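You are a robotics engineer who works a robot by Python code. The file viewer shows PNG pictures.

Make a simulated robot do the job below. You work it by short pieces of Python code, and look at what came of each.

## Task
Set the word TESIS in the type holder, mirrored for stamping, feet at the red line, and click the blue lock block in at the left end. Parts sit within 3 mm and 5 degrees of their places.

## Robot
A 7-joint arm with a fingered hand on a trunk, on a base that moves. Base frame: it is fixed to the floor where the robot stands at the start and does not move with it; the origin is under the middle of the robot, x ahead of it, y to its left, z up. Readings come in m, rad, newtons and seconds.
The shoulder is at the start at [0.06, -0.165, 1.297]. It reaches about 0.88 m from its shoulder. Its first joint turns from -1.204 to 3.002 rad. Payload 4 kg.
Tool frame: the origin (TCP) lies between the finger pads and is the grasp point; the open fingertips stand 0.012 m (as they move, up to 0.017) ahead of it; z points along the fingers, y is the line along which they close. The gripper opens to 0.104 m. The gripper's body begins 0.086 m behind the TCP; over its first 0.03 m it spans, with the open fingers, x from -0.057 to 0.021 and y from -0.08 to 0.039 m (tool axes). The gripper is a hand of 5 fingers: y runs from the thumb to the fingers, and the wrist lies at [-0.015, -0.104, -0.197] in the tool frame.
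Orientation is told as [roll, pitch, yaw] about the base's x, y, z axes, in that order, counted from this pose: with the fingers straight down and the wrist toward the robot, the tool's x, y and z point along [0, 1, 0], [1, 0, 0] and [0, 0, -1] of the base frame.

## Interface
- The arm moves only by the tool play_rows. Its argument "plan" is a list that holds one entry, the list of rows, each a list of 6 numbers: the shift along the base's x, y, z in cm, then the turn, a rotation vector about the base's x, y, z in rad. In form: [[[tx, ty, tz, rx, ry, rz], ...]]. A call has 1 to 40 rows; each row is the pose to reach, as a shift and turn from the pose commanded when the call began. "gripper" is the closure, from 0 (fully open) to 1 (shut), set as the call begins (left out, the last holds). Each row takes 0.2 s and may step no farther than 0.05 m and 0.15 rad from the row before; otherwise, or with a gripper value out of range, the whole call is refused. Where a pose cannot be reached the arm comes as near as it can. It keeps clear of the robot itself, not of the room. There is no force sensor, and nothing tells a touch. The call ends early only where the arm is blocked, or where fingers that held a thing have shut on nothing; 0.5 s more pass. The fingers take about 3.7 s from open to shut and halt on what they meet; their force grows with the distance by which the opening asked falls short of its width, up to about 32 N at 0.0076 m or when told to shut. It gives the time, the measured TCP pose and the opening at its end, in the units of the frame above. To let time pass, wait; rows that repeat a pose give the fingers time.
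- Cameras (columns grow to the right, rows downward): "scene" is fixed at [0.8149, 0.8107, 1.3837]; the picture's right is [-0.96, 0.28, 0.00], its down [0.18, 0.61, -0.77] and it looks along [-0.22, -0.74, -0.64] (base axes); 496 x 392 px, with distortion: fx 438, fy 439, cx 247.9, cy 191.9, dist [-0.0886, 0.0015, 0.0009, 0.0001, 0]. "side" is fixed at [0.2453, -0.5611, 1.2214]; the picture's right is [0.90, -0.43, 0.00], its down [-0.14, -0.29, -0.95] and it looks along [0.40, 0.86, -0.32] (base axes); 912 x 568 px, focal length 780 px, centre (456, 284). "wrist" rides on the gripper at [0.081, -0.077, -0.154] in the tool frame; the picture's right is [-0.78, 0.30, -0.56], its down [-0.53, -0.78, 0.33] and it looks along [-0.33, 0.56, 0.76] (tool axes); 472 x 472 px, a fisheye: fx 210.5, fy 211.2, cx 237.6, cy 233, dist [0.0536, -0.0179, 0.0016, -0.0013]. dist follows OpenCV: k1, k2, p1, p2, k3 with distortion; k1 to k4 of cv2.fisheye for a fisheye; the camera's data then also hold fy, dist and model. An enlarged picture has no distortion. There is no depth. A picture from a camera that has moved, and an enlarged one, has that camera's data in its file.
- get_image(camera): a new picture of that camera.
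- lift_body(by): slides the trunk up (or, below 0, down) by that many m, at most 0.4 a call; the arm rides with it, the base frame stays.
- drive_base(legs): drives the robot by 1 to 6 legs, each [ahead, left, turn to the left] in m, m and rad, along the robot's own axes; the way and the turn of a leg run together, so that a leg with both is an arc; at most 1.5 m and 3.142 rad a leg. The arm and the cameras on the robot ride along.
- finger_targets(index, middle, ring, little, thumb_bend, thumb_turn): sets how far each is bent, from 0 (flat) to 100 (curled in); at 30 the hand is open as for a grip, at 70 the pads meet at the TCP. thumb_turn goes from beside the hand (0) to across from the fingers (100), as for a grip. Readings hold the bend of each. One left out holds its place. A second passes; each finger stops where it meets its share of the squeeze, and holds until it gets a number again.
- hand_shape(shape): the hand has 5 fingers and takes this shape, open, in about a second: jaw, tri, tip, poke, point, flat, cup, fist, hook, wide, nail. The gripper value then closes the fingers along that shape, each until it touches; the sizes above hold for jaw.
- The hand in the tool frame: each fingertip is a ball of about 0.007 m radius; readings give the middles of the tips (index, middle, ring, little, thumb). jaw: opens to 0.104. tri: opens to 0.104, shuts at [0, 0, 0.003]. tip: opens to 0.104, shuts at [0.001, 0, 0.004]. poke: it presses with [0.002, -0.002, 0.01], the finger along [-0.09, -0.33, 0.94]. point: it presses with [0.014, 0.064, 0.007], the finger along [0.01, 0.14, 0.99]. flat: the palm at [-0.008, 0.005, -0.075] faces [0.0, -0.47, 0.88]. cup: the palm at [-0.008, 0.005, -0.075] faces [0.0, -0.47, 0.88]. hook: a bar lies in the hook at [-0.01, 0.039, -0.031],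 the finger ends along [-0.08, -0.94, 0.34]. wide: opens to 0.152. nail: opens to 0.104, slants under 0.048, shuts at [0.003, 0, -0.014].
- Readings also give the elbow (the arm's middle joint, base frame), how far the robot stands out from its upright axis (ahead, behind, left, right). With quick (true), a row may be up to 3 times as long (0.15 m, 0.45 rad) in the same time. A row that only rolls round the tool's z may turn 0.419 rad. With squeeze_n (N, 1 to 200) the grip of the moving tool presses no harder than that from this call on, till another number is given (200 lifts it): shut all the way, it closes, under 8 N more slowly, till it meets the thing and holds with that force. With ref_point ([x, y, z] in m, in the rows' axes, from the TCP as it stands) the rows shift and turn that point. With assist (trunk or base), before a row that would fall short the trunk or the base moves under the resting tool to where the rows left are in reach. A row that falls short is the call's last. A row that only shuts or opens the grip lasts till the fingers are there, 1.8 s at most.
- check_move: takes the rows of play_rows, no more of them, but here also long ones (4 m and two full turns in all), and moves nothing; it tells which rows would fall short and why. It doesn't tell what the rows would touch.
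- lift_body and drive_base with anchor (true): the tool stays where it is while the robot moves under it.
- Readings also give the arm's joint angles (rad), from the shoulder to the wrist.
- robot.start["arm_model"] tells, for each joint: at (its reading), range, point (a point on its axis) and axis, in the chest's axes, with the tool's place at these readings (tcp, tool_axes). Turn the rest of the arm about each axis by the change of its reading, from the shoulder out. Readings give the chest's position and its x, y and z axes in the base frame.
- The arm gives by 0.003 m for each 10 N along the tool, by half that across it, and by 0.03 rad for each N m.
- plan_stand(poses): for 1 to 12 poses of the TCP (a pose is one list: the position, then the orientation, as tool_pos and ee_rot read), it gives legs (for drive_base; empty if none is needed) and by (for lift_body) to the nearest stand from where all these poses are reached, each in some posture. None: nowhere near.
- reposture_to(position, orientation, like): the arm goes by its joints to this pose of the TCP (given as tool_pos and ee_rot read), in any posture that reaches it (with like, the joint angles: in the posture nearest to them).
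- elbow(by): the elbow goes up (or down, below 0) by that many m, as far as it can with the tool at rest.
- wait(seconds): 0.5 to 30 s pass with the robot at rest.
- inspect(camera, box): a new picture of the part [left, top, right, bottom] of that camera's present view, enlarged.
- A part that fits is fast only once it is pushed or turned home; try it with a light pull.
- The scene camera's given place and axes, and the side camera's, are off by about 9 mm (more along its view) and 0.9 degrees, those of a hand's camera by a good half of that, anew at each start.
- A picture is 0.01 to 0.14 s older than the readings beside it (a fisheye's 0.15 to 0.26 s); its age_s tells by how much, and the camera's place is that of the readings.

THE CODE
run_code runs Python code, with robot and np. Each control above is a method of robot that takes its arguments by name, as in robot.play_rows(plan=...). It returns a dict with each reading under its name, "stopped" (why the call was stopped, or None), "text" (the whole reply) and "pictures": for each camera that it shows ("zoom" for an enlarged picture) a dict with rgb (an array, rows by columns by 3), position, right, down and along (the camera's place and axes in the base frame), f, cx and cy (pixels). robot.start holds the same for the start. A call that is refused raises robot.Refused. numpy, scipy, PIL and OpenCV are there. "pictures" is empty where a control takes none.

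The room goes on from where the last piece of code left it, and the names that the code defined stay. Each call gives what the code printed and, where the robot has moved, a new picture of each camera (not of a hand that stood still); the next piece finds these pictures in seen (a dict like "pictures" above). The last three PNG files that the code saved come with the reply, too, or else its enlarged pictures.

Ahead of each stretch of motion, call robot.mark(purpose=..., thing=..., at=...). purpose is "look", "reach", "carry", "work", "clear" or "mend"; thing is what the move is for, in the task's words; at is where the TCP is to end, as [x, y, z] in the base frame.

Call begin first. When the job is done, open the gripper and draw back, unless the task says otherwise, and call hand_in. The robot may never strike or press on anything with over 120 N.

Request:
begin()

```text
The code runs in /workdir/runs/start0.
t: 0.0
tool_pos: [0.2505, 0.1871, 0.9464]
ee_rot: [0.001, 0.0, 0.001]
finger_gap: 0.1034
shape: jaw
bend: [30.0, 30.0, 30.0, 30.0, 30.0, 97.0]
fingertips: [[0.0058, 0.0579, 0.0029], [-0.0119, 0.0587, 0.004], [-0.0285, 0.0592, 0.0004], [-0.0428, 0.0568, -0.0186], [0.0004, -0.0587, 0.0019]]
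joint angles: [0.12, -0.157, -1.356, 2.04, -0.606, -1.991, 1.047]
elbow: [0.1017, -0.091, 0.9688]
trunk travel left (down, up): [-0.792, 0.118]
robot x, y, heading: [-0.0002, 0.0053, -0.001]
stands out: [0.327, 0.24, 0.24, 0.24]
chest position: [0.0003, 0.0005, 1.2978]
chest axes: [[1.0, 0.0, -0.0007], [0.0, 1.0, 0.0002], [0.0007, -0.0002, 1.0]]
at 0 s; pictures: scene, wrist, side
```

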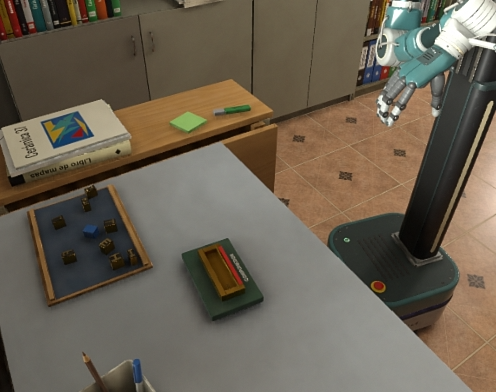

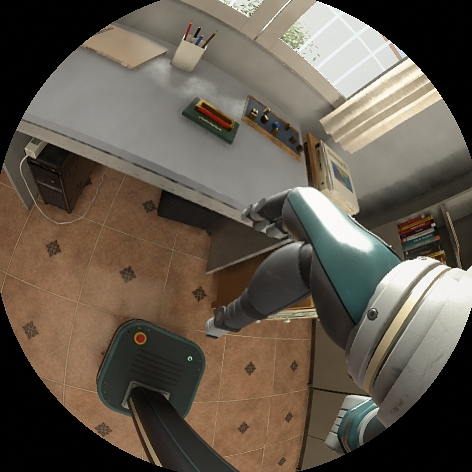

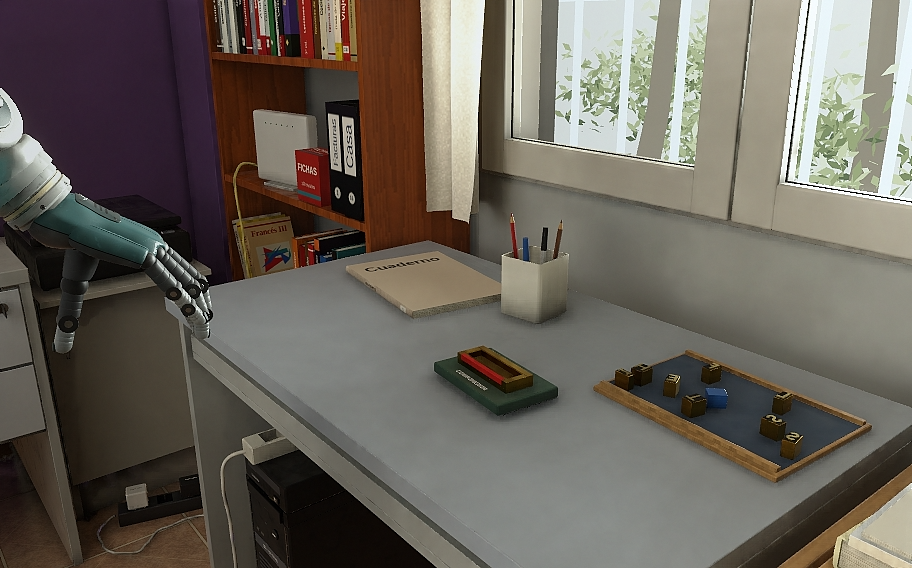

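```python
from PIL import Image
import cv2
print(robot.start.keys())
print(robot.start['arm_model'])
def save(p,name,scale=1):
    im=Image.fromarray(np.asarray(p['rgb']).astype(np.uint8))
    if scale!=1: im=im.resize((int(im.width*scale),int(im.height*scale)),Image.LANCZOS)
    im.save(name)
Z={}
def zoom(cam,box,name,scale=1):
    r=robot.inspect(camera=cam,box=box)
    p=r['pictures']['zoom']; Z[name]=p
    save(p,name+'.png',scale)
    print(name,p['rgb'].shape,{k:v for k,v in p.items() if k!='rgb'})
    return p
zoom('scene',[20,175,160,315],'sc_tray')
zoom('scene',[170,225,275,330],'sc_hold')
zoom('side',[590,330,880,490],'sd_tray')
```

```text
dict_keys(['stopped', 'text', 't', 'tool_pos', 'ee_rot', 'finger_gap', 'shape', 'bend', 'fingertips', 'joint angles', 'elbow', 'trunk travel left (down, up)', 'robot x, y, heading', 'stands out', 'chest position', 'chest axes', 'pictures', 'arm_model'])
{'at': [0.11956, -0.15708, -1.35612, 2.03959, -0.60545, -1.99125, 1.0465], 'range': [[-1.15192, 2.96706], [-0.40143, 2.56563], [-2.56563, 2.56563], [0.03491, 2.51327], [-2.86234, 2.86234], [-2.00713, 2.00713], [-3.00197, 3.00197]], 'point': [[0.0591, -0.0948, 0.0], [0.0591, -0.1648, 0.0], [0.0712, -0.1488, -0.1], [0.1032, -0.0923, -0.3299], [0.1193, 0.0001, -0.2842], [0.1451, 0.1721, -0.1534], [0.1782, 0.1721, -0.1973]], 'axis': [[0.0, -1.0, 0.0002], [-0.9928, 0.0, -0.12], [0.1185, 0.1563, -0.9806], [0.974, -0.2104, 0.0842], [0.1188, 0.7903, 0.6011], [0.691, -0.5005, 0.5215], [0.6024, 0.0, -0.7982]], 'slides': [False, False, False, False, False, False, False], 'tcp': [0.2497, 0.1871, -0.3506], 'tool_axes': [[-0.0001, 1.0, -0.0001], [1.0, 0.0001, 0.0007], [0.0007, -0.0001, -1.0]]}
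sc_tray (388, 496, 3) {'position': array([0.8149, 0.8107, 1.3837]), 'right': array([-0.9586,  0.2846,  0.    ]), 'down': array([ 0.1824,  0.6143, -0.7677]), 'along': array([-0.2185, -0.7359, -0.6408]), 'f': 1178.3, 'cx': 683.6, 'cy': 46.7, 'age_s': 0.06}
sc_hold (388, 496, 3) {'position': array([0.8149, 0.8107, 1.3837]), 'right': array([-0.9586,  0.2846,  0.    ]), 'down': array([ 0.1824,  0.6143, -0.7677]), 'along': array([-0.2185, -0.7359, -0.6408]), 'f': 1599.4, 'cx': 341.9, 'cy': -120.9, 'age_s': 0.06}
sd_tray (568, 912, 3) {'position': array([ 0.2453, -0.5611,  1.2214]), 'right': array([ 0.9041, -0.4273,  0.    ]), 'down': array([-0.137 , -0.2899, -0.9472]), 'along': array([ 0.4048,  0.8564, -0.3206]), 'f': 2453.9, 'cx': -421.4, 'cy': -112.2, 'age_s': 0.103}
at 0 s; pictures: sc_tray.png, sc_hold.png, sd_tray.png
```

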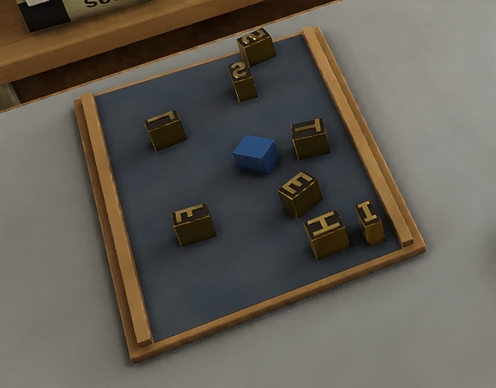

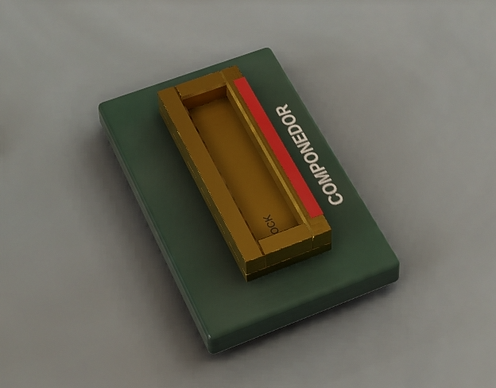

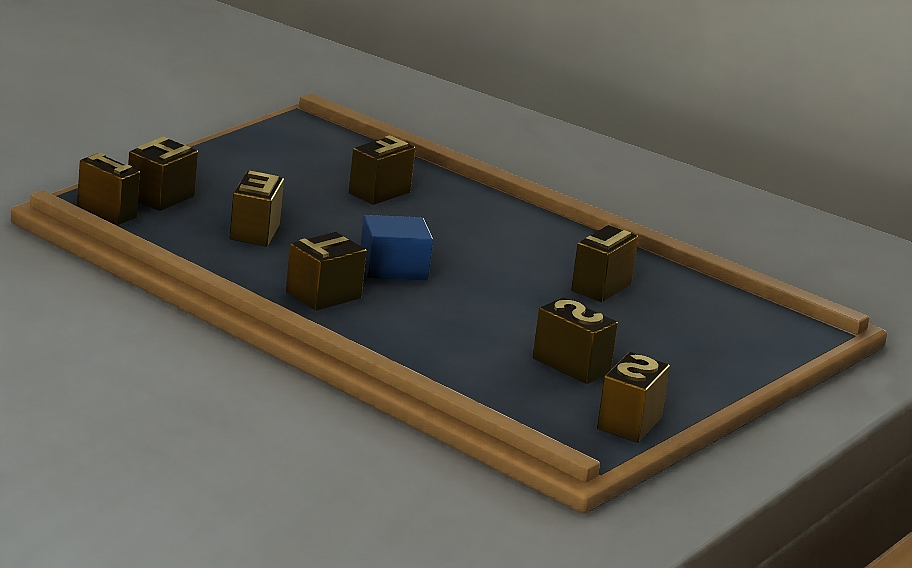

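```python
zoom('side',[420,333,572,428],'sd_hold')
zoom('side',[600,340,752,435],'sd_tray1')
zoom('side',[710,378,862,473],'sd_tray2')
```

```text
sd_hold (568, 912, 3) {'position': array([ 0.2453, -0.5611,  1.2214]), 'right': array([ 0.9041, -0.4273,  0.    ]), 'down': array([-0.137 , -0.2899, -0.9472]), 'along': array([ 0.4048,  0.8564, -0.3206]), 'f': 4665.3, 'cx': 216.8, 'cy': -293.0, 'age_s': 0.103}
sd_tray1 (568, 912, 3) {'position': array([ 0.2453, -0.5611,  1.2214]), 'right': array([ 0.9041, -0.4273,  0.    ]), 'down': array([-0.137 , -0.2899, -0.9472]), 'along': array([ 0.4048,  0.8564, -0.3206]), 'f': 4665.3, 'cx': -859.4, 'cy': -334.8, 'age_s': 0.103}
sd_tray2 (568, 912, 3) {'position': array([ 0.2453, -0.5611,  1.2214]), 'right': array([ 0.9041, -0.4273,  0.    ]), 'down': array([-0.137 , -0.2899, -0.9472]), 'along': array([ 0.4048,  0.8564, -0.3206]), 'f': 4665.3, 'cx': -1517.1, 'cy': -562.0, 'age_s': 0.103}
at 0 s; pictures: sd_hold.png, sd_tray1.png, sd_tray2.png
```

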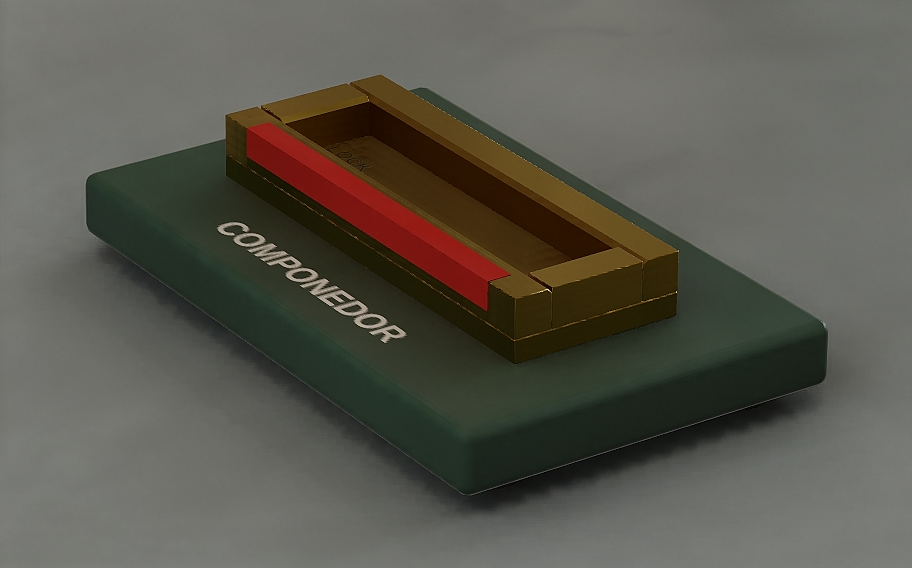

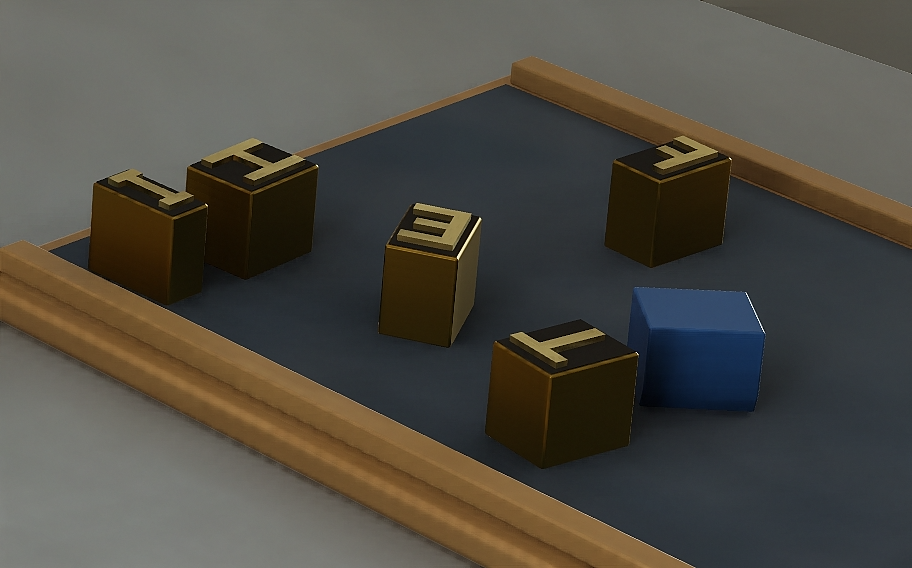

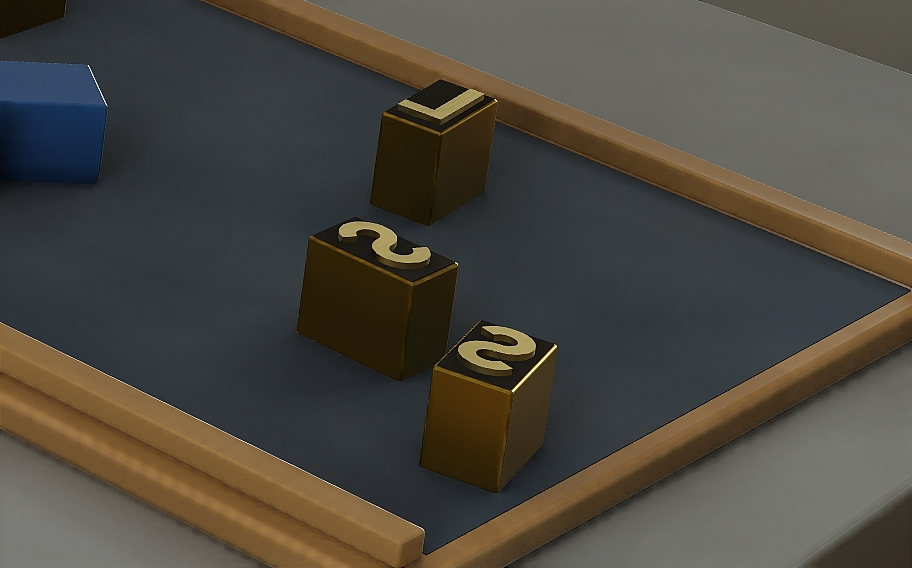

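```python
zoom('scene',[180,238,263,303],'sc_hold',2)
zoom('scene',[70,212,153,277],'sc_tray1',2)
zoom('scene',[42,178,125,243],'sc_tray2',2)
```

```text
sc_hold (388, 496, 3) {'position': array([0.8149, 0.8107, 1.3837]), 'right': array([-0.9586,  0.2846,  0.    ]), 'down': array([ 0.1824,  0.6143, -0.7677]), 'along': array([-0.2185, -0.7359, -0.6408]), 'f': 2591.4, 'cx': 405.5, 'cy': -272.6, 'age_s': 0.06}
sc_tray1 (388, 496, 3) {'position': array([0.8149, 0.8107, 1.3837]), 'right': array([-0.9586,  0.2846,  0.    ]), 'down': array([ 0.1824,  0.6143, -0.7677]), 'along': array([-0.2185, -0.7359, -0.6408]), 'f': 2528.0, 'cx': 1046.2, 'cy': -113.5, 'age_s': 0.06}
sc_tray2 (388, 496, 3) {'position': array([0.8149, 0.8107, 1.3837]), 'right': array([-0.9586,  0.2846,  0.    ]), 'down': array([ 0.1824,  0.6143, -0.7677]), 'along': array([-0.2185, -0.7359, -0.6408]), 'f': 2507.7, 'cx': 1204.8, 'cy': 85.9, 'age_s': 0.06}
at 0 s; pictures: sc_hold.png, sc_tray1.png, sc_tray2.png
```

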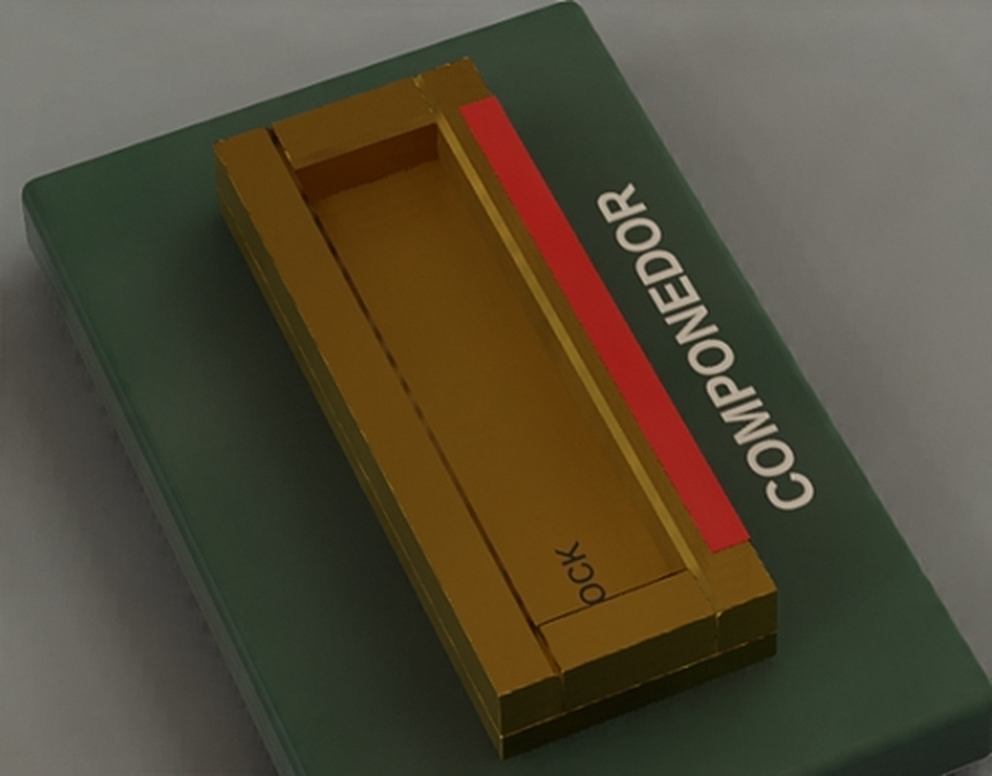

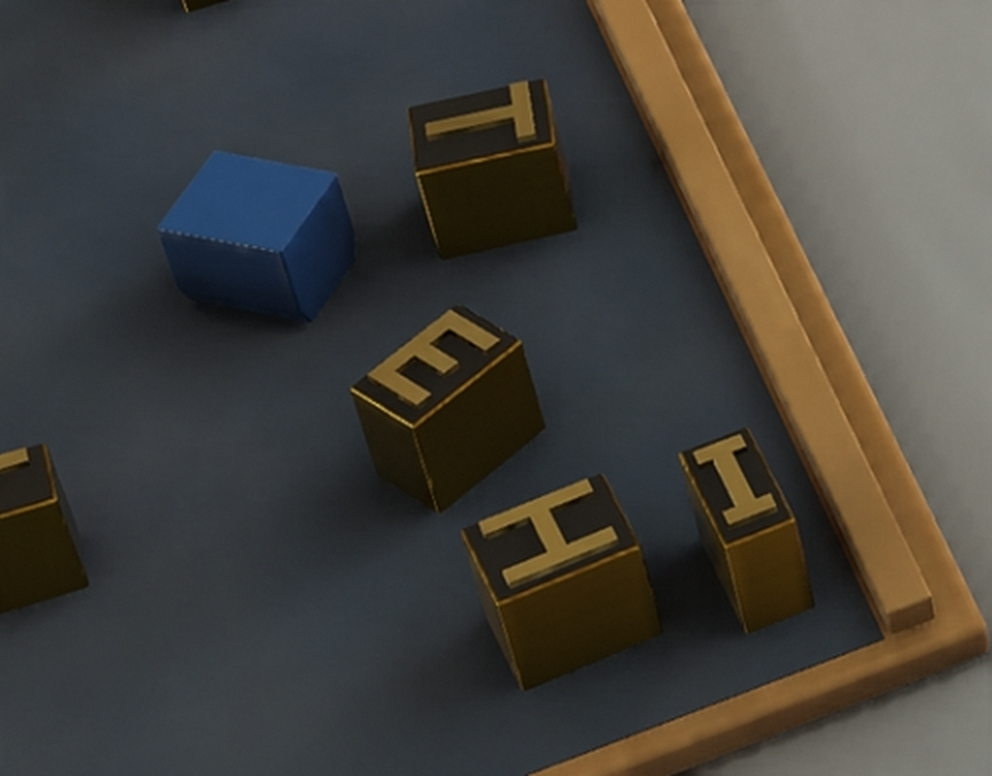

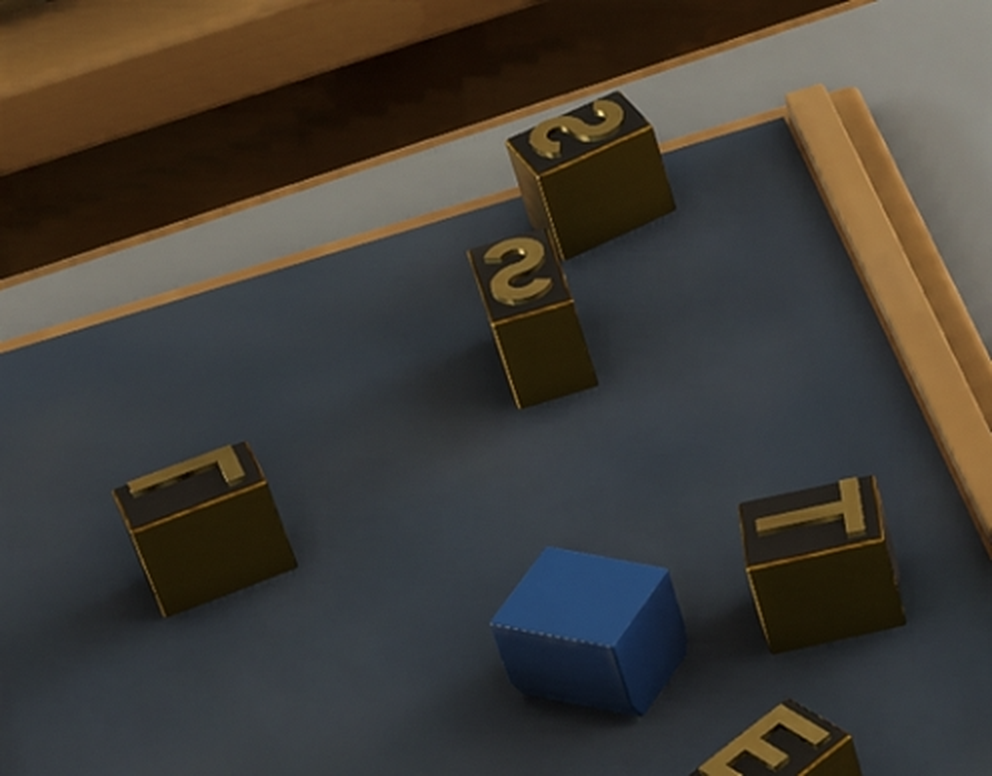

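```python
def ray(p,u,v,s=1):
    u=(u+0.5)/s-0.5; v=(v+0.5)/s-0.5
    d=np.array(p['along'])+np.array(p['right'])*(u-p['cx'])/p['f']+np.array(p['down'])*(v-p['cy'])/p['f']
    return np.array(p['position']),d/np.linalg.norm(d)
def tri(rays):
    A=np.zeros((3,3));b=np.zeros(3)
    for o,d in rays:
        M=np.eye(3)-np.outer(d,d);A+=M;b+=M@o
    X=np.linalg.solve(A,b)
    return X,[np.linalg.norm(np.cross(X-o,d)) for o,d in rays]
np.set_printoptions(precision=4,suppress=True,linewidth=160)
C={
'hA':(('sc_hold',217,140),('sd_hold',678,250)),
'hB':(('sc_hold',470,58),('sd_hold',517,297)),
'hC':(('sc_hold',777,592),('sd_hold',226,114)),
'hD':(('sc_hold',501,694),('sd_hold',381,74)),
'hCb':(('sc_hold',776,655),('sd_hold',226,175)),
'T1':(('sc_tray1',409,108),('sd_tray1',638,353)),
'T2':(('sc_tray1',546,80),('sd_tray1',551,375)),
'T3':(('sc_tray1',555,142),('sd_tray1',494,341)),
'T4':(('sc_tray1',417,170),('sd_tray1',581,319)),
'E1':(('sc_tray1',351,388),('sd_tray1',481,217)),
'E2':(('sc_tray1',457,305),('sd_tray1',457,259)),
'E3':(('sc_tray1',522,342),('sd_tray1',385,245)),
'E4':(('sc_tray1',414,427),('sd_tray1',414,204)),
'B1':(('sc_tray1',217,151),('sd_tray1',765,333)),
'B2':(('sc_tray1',336,173),('sd_tray1',650,328)),
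'B3':(('sc_tray1',283,251),('sd_tray1',634,287)),
'B4':(('sc_tray1',160,230),('sd_tray1',746,292)),
'I1':(('sc_tray1',679,453),('sd_tray1',207,204)),
'I2':(('sc_tray1',749,429),('sd_tray1',172,217)),
'I3':(('sc_tray1',794,518),('sd_tray1',94,182)),
'Sa1':(('sc_tray2',468,250),('sd_tray2',458,264)),
'Sa3':(('sc_tray2',573,301),('sd_tray2',308,236)),
'Sa4':(('sc_tray2',494,322),('sd_tray2',355,217)),
'Sb1':(('sc_tray2',507,140),('sd_tray2',556,345)),
'Sb2':(('sc_tray2',620,91),('sd_tray2',512,392)),
'Sb3':(('sc_tray2',651,125),('sd_tray2',433,367)),
'Sb4':(('sc_tray2',539,176),('sd_tray2',481,320)),
}
P={}
for k,(a,b) in C.items():
    X,e=tri([ray(Z[a[0]],a[1],a[2],2),ray(Z[b[0]],b[1],b[2])]);P[k]=X
    print(k,X,np.array(e))
for a,b in [('hA','hB'),('hB','hC'),('hC','hD'),('hD','hA'),('T1','T2'),('T2','T3'),('E1','E2'),('E2','E3'),('B1','B2'),('B2','B3'),('I1','I2'),('I2','I3'),('Sb1','Sb2'),('Sb2','Sb3')]:
    d=P[b]-P[a];print(a,b,np.linalg.norm(d),np.degrees(np.arctan2(d[1],d[0])))
zoom('side',[20,190,260,380],'sd_hand')
zoom('scene',[360,50,460,135],'sc_hand',2)
zoom('wrist',[170,70,320,190],'wr0',2)
```

```text
hA [0.7437 0.2482 0.7747] [0.0022 0.0022]
hB [0.7005 0.2424 0.7747] [0.0029 0.0029]
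hC [0.6839 0.3578 0.775 ] [0.0017 0.0017]
hD [0.7274 0.3636 0.775 ] [0.0009 0.0009]
hCb [0.6838 0.3572 0.7594] [0.0018 0.0018]
T1 [0.9142 0.1077 0.7669] [0.0016 0.0016]
T2 [0.8905 0.1075 0.7671] [0.0017 0.0017]
T3 [0.8899 0.1244 0.7673] [0.0017 0.0017]
T4 [0.9135 0.1245 0.7673] [0.0015 0.0015]
E1 [0.9269 0.1735 0.7671] [0.0005 0.0005]
E2 [0.9087 0.1592 0.767 ] [0.0011 0.0011]
E3 [0.8986 0.1713 0.7672] [0.0011 0.0011]
E4 [0.9174 0.1852 0.7671] [0.0003 0.0003]
B1 [0.9477 0.1063 0.7647] [0.001 0.001]
B2 [0.9275 0.1185 0.7649] [0.0015 0.0015]
B3 [0.9373 0.135  0.7649] [0.0009 0.0009]
B4 [0.9578 0.1231 0.7645] [0.0006 0.0006]
I1 [0.8754 0.2047 0.7676] [0.001 0.001]
I2 [0.8639 0.2025 0.7676] [0.001 0.001]
I3 [0.8587 0.2245 0.768 ] [0.001 0.001]
Sa1 [0.9603 0.0216 0.7662] [0.0021 0.0021]
Sa3 [0.9415 0.0427 0.7665] [0.0021 0.0021]
Sa4 [0.9558 0.0444 0.7666] [0.0018 0.0018]
Sb1 [ 0.9528 -0.0098  0.7662] [0.0024 0.0024]
Sb2 [ 0.9313 -0.019   0.7661] [0.0027 0.0027]
Sb3 [ 0.9254 -0.0058  0.7663] [0.0031 0.0031]
Sb4 [0.947  0.0033 0.7663] [0.0024 0.0024]
hA hB 0.04355457477585996 -172.47123758668292
hB hC 0.11653832643821649 98.20080285960462
hC hD 0.04382999867986218 7.589440842025976
hD hA 0.11658186633536526 -81.93479659850921
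T1 T2 0.02368718465420135 -179.4378667220741
T2 T3 0.016961667824510626 92.16693559574281
E1 E2 0.0231277932814304 -142.01970740817046
E2 E3 0.01573244321488007 129.74482995596586
B1 B2 0.02368737640280712 148.81148174944644
B2 B3 0.01919269178287425 59.33389297120651
I1 I2 0.0116304054466761 -169.1737692511169
I2 I3 0.022696577563265728 103.34663954447771
Sb1 Sb2 0.023351088993036225 -156.85629099684027
Sb2 Sb3 0.014470416855711698 114.03059534002283
sd_hand (568, 912, 3) {'position': array([ 0.2453, -0.5611,  1.2214]), 'right': array([ 0.9041, -0.4273,  0.    ]), 'down': array([-0.137 , -0.2899, -0.9472]), 'along': array([ 0.4048,  0.8564, -0.3206]), 'f': 2332.6, 'cx': 1363.2, 'cy': 281.0, 'age_s': 0.103}
sc_hand (388, 496, 3) {'position': array([0.8149, 0.8107, 1.3837]), 'right': array([-0.9586,  0.2846,  0.    ]), 'down': array([ 0.1824,  0.6143, -0.7677]), 'along': array([-0.2185, -0.7359, -0.6408]), 'f': 1903.8, 'cx': -474.0, 'cy': 636.4, 'age_s': 0.06}
wr0 (472, 472, 3) {'position': array([0.1737, 0.2684, 1.0999]), 'right': array([ 0.2983, -0.7759,  0.5559]), 'down': array([-0.7765, -0.536 , -0.3314]), 'along': array([ 0.5551, -0.3328, -0.7624]), 'f': 517.6, 'cx': 210.1, 'cy': 547.0, 'age_s': 0.182}
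at 0 s; pictures: sd_hand.png, sc_hand.png, wr0.png
```

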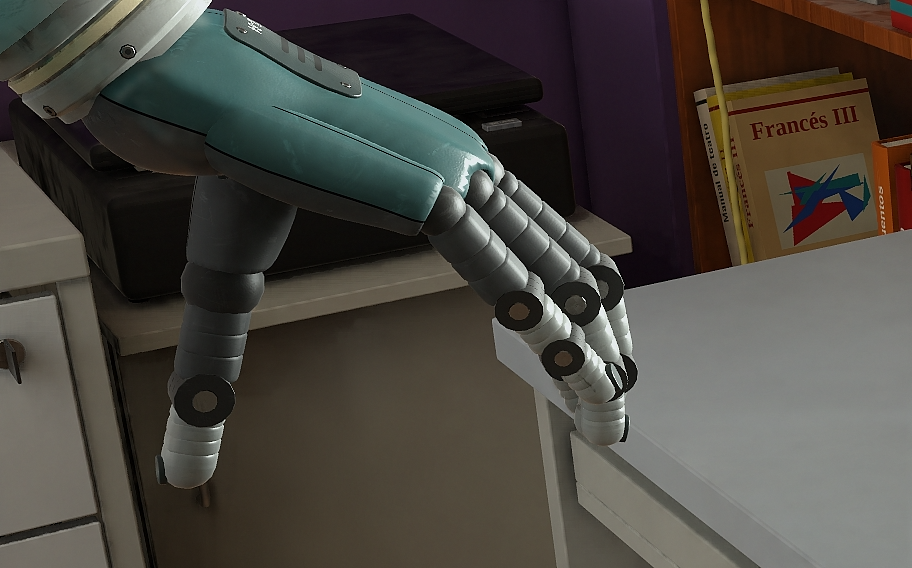

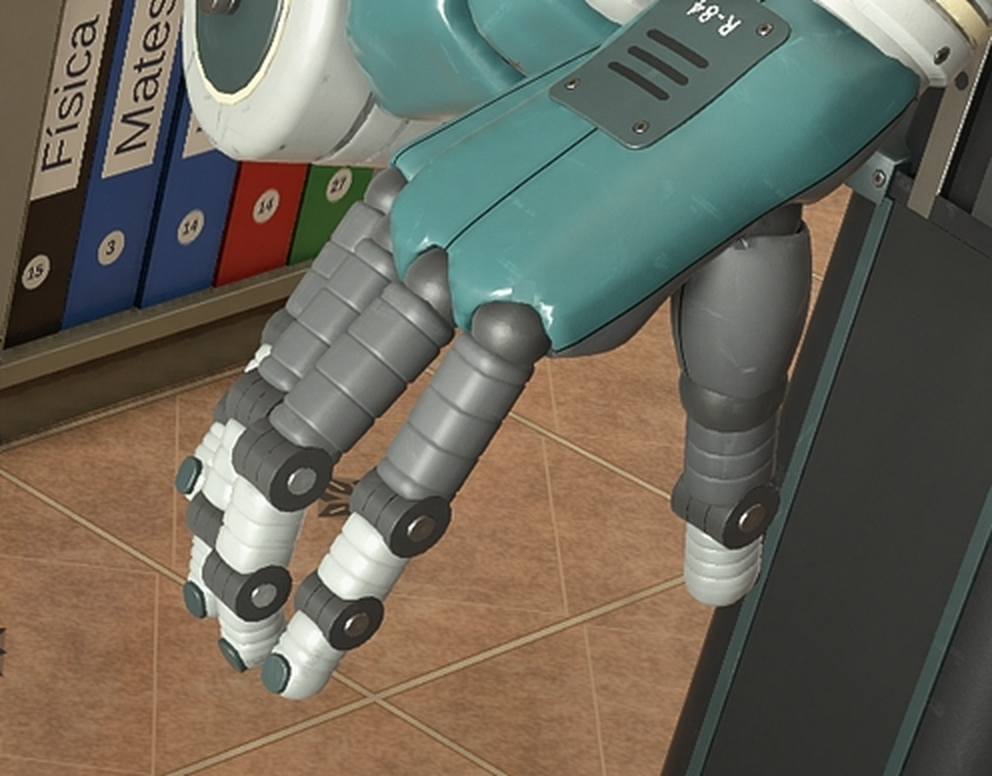

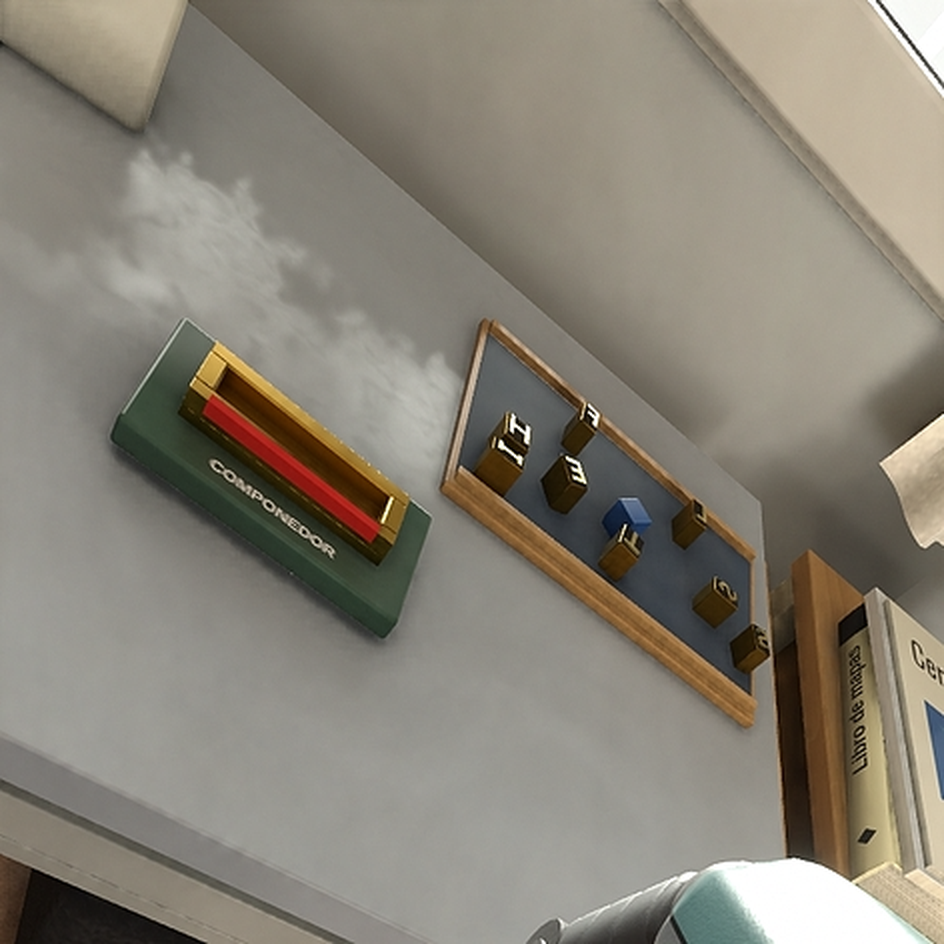

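```python
def onz(p,u,v,z,s=1):
    o,d=ray(p,u,v,s); return o+d*(z-o[2])/d[2]
S0=robot.start['pictures']
print({k:v for k,v in S0['wrist'].items() if k!='rgb'})
# heights from verticals in side view
def height_at(p,xy,u,v,s=1):
    o,d=ray(p,u,v,s); t=np.dot(np.array(xy)-o[:2],d[:2])/np.dot(d[:2],d[:2]); return o[2]+t*d[2]
pB=onz(Z['sd_hold'],517,297,0.775); print(pB,[height_at(Z['sd_hold'],pB[:2],517,v) for v in (339,363)])
pg=onz(Z['sd_hold'],470,436,0.7595); print(pg,height_at(Z['sd_hold'],pg[:2],469,495))
pT=onz(Z['sd_tray1'],551,375,0.767); print(pT,height_at(Z['sd_tray1'],pT[:2],543,468))
pL=onz(Z['sd_tray1'],765,333,0.765); print(pL,height_at(Z['sd_tray1'],pL[:2],755,411))
for uv in [(166,297),(300,402),(500,560),(430,241),(910,408),(690,566)]:
    print(uv,onz(S0['side'],*uv,0.741))
for uv in [(536,322),(501,312),(567,310)]:
    print('cup',uv,onz(S0['side'],*uv,0.741))
r=np.radians
poses=[[0.902,0.116,0.765,0,0,r(90)],[0.72,0.265,0.785,0,0,r(-82)],[0.913,0.172,0.765,0,0,r(38)],[0.714,0.3,0.785,0,0,r(8)],[0.939,-0.008,0.765,0,0,r(23)],[0.951,0.032,0.765,0,0,r(101)],[0.867,0.214,0.765,0,0,r(102)],[0.942,0.121,0.765,0,0,r(-31)]]
print(robot.plan_stand(poses=poses)['text'])
for p in poses: print(p,robot.plan_stand(poses=[p])['text'])
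```

```text
{'position': array([0.1737, 0.2684, 1.0999]), 'right': array([ 0.2983, -0.7759,  0.5559]), 'down': array([-0.7765, -0.536 , -0.3314]), 'along': array([ 0.5551, -0.3328, -0.7624]), 'f': 210.5, 'cx': 237.6, 'cy': 233.0, 'fy': 211.2, 'dist': array([ 0.0536, -0.0179,  0.0016, -0.0013]), 'model': 'fisheye', 'age_s': 0.182}
[0.697 0.242 0.775] [np.float64(0.7649103109300277), np.float64(0.7591159530290825)]
[0.6716 0.2155 0.7595] 0.7455428667840007
[0.888  0.1069 0.767 ] 0.7452195063838477
[0.9456 0.1053 0.765 ] 0.7463177251143168
(166, 297) [0.3403 0.8819 0.741 ]
(300, 402) [0.4559 0.3689 0.741 ]
(500, 560) [ 0.5438 -0.0264  0.741 ]
(430, 241) [0.9294 1.0258 0.741 ]
(910, 408) [1.1723 0.0117 0.741 ]
(690, 566) [ 0.6992 -0.1093  0.741 ]
cup (536, 322) [0.8883 0.4849 0.741 ]
cup (501, 312) [0.8577 0.5517 0.741 ]
cup (567, 310) [0.9667 0.5111 0.741 ]
legs: [[0.45, 0.15, 0.0]]
by: -0.1
[0.902, 0.116, 0.765, 0, 0, np.float64(1.5707963267948966)] legs: [[0.45, 0.15, 0.0]]
by: 0.0
[0.72, 0.265, 0.785, 0, 0, np.float64(-1.4311699866353502)] legs: [[0.225, 0.225, 0.0]]
by: -0.2
[0.913, 0.172, 0.765, 0, 0, np.float64(0.6632251157578453)] legs: [[0.375, 0.075, 0.0]]
by: -0.1
[0.714, 0.3, 0.785, 0, 0, np.float64(0.13962634015954636)] legs: [[0.15, 0.15, 0.0]]
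by: -0.2
[0.939, -0.008, 0.765, 0, 0, np.float64(0.4014257279586958)] legs: [[0.3, 0.075, 0.0]]
by: -0.2
[0.951, 0.032, 0.765, 0, 0, np.float64(1.7627825445142729)] legs: [[0.45, 0.15, 0.0]]
by: -0.1
[0.867, 0.214, 0.765, 0, 0, np.float64(1.7802358370342162)] legs: [[0.375, 0.075, 0.0]]
by: -0.2
[0.942, 0.121, 0.765, 0, 0, np.float64(-0.5410520681182421)] legs: [[0.375, 0.15, 0.0]]
by: -0.1
at 0 s; pictures: scene, wrist, side
```

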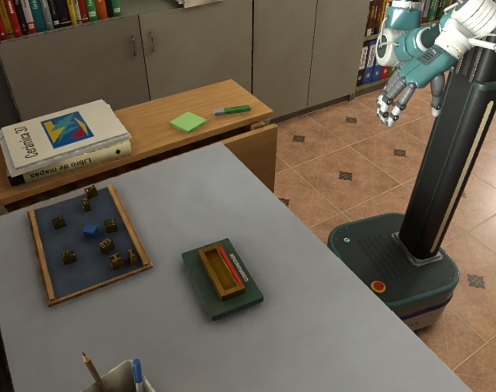

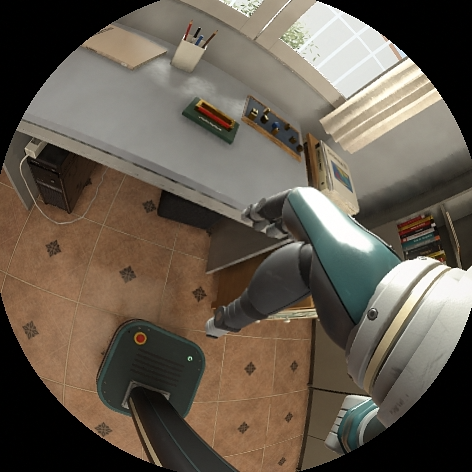

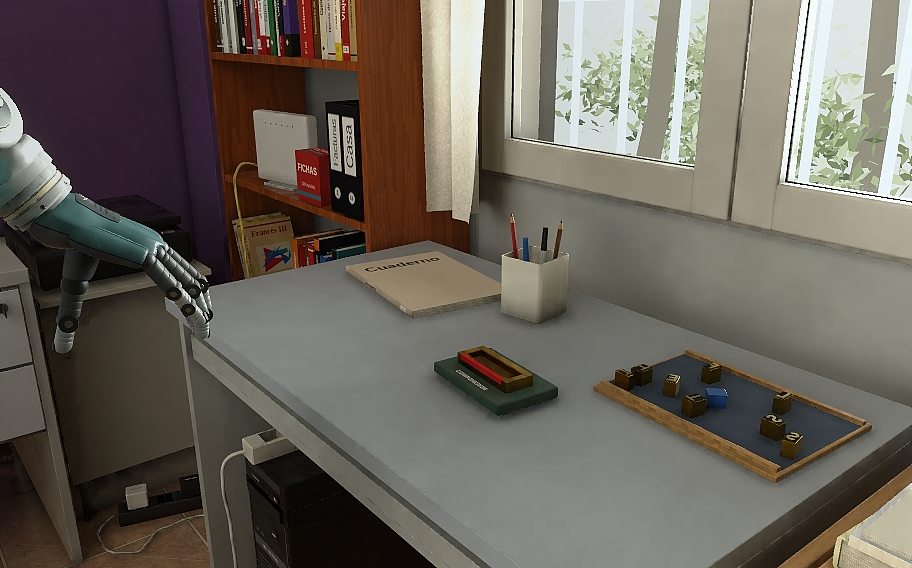

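```python
from scipy.spatial.transform import Rotation as Rot
from scipy.optimize import least_squares
def camR(p): return np.array([p['right'],p['down'],p['along']]).T
def proj_full(p,X):
    Xc=(np.atleast_2d(X)-p['position'])@camR(p)
    K=np.array([[p['f'],0,p['cx']],[0,p.get('fy',p['f']),p['cy']],[0,0,1.]])
    if p.get('model')=='fisheye':
        r=np.hypot(Xc[:,0],Xc[:,1]);th=np.arctan2(r,Xc[:,2]);k=p['dist']
        td=th*(1+k[0]*th**2+k[1]*th**4+k[2]*th**6+k[3]*th**8)
        return np.stack([K[0,0]*td*Xc[:,0]/r+K[0,2],K[1,1]*td*Xc[:,1]/r+K[1,2]],1)
    x=Xc[:,0]/Xc[:,2];y=Xc[:,1]/Xc[:,2]
    if 'dist' in p:
        k1,k2,p1,p2,k3=p['dist'];r2=x*x+y*y;g=1+k1*r2+k2*r2**2+k3*r2**3
        x,y=x*g+2*p1*x*y+p2*(r2+2*x*x),y*g+p1*(r2+2*y*y)+2*p2*x*y
    return np.stack([K[0,0]*x+K[0,2],K[1,1]*y+K[1,2]],1)
def ortho(p,xr,yr,z,res):
    xs=np.arange(xr[1],xr[0],-res);ys=np.arange(yr[1],yr[0],-res)
    XX,YY=np.meshgrid(xs,ys,indexing='ij')
    uv=proj_full(p,np.stack([XX.ravel(),YY.ravel(),np.full(XX.size,z)],1)).reshape(XX.shape+(2,)).astype(np.float32)
    return cv2.remap(np.asarray(p['rgb']).astype(np.uint8),uv[...,0],uv[...,1],cv2.INTER_CUBIC)
im=ortho(S0['wrist'],(-0.4,1.2),(-0.6,1.0),0,0.002)
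for i in range(0,800,100):
    cv2.line(im,(i,0),(i,799),(255,255,0),1);cv2.line(im,(0,i),(799,i),(255,255,0),1)
    cv2.putText(im,'%.1f'%(1.0-i*0.002),(i+2,12),0,0.4,(0,255,255));cv2.putText(im,'%.1f'%(1.2-i*0.002),(2,i+24),0,0.4,(0,255,0))
Image.fromarray(im).save('floor.png')
zoom('scene',[296,0,496,340],'sc_rob',2)
zoom('wrist',[20,100,320,472],'wr_floor',2)
```

```text
sc_rob (388, 496, 3) {'position': array([0.8149, 0.8107, 1.3837]), 'right': array([-0.9586,  0.2846,  0.    ]), 'down': array([ 0.1824,  0.6143, -0.7677]), 'along': array([-0.2185, -0.7359, -0.6408]), 'f': 477.6, 'cx': 199.7, 'cy': 220.1, 'age_s': 0.06}
wr_floor (472, 472, 3) {'position': array([0.1737, 0.2684, 1.0999]), 'right': array([ 0.2983, -0.7759,  0.5559]), 'down': array([-0.7765, -0.536 , -0.3314]), 'along': array([ 0.5551, -0.3328, -0.7624]), 'f': 110.1, 'cx': 235.8, 'cy': 235.8, 'age_s': 0.182}
at 0 s; pictures: floor.png, sc_rob.png, wr_floor.png
```

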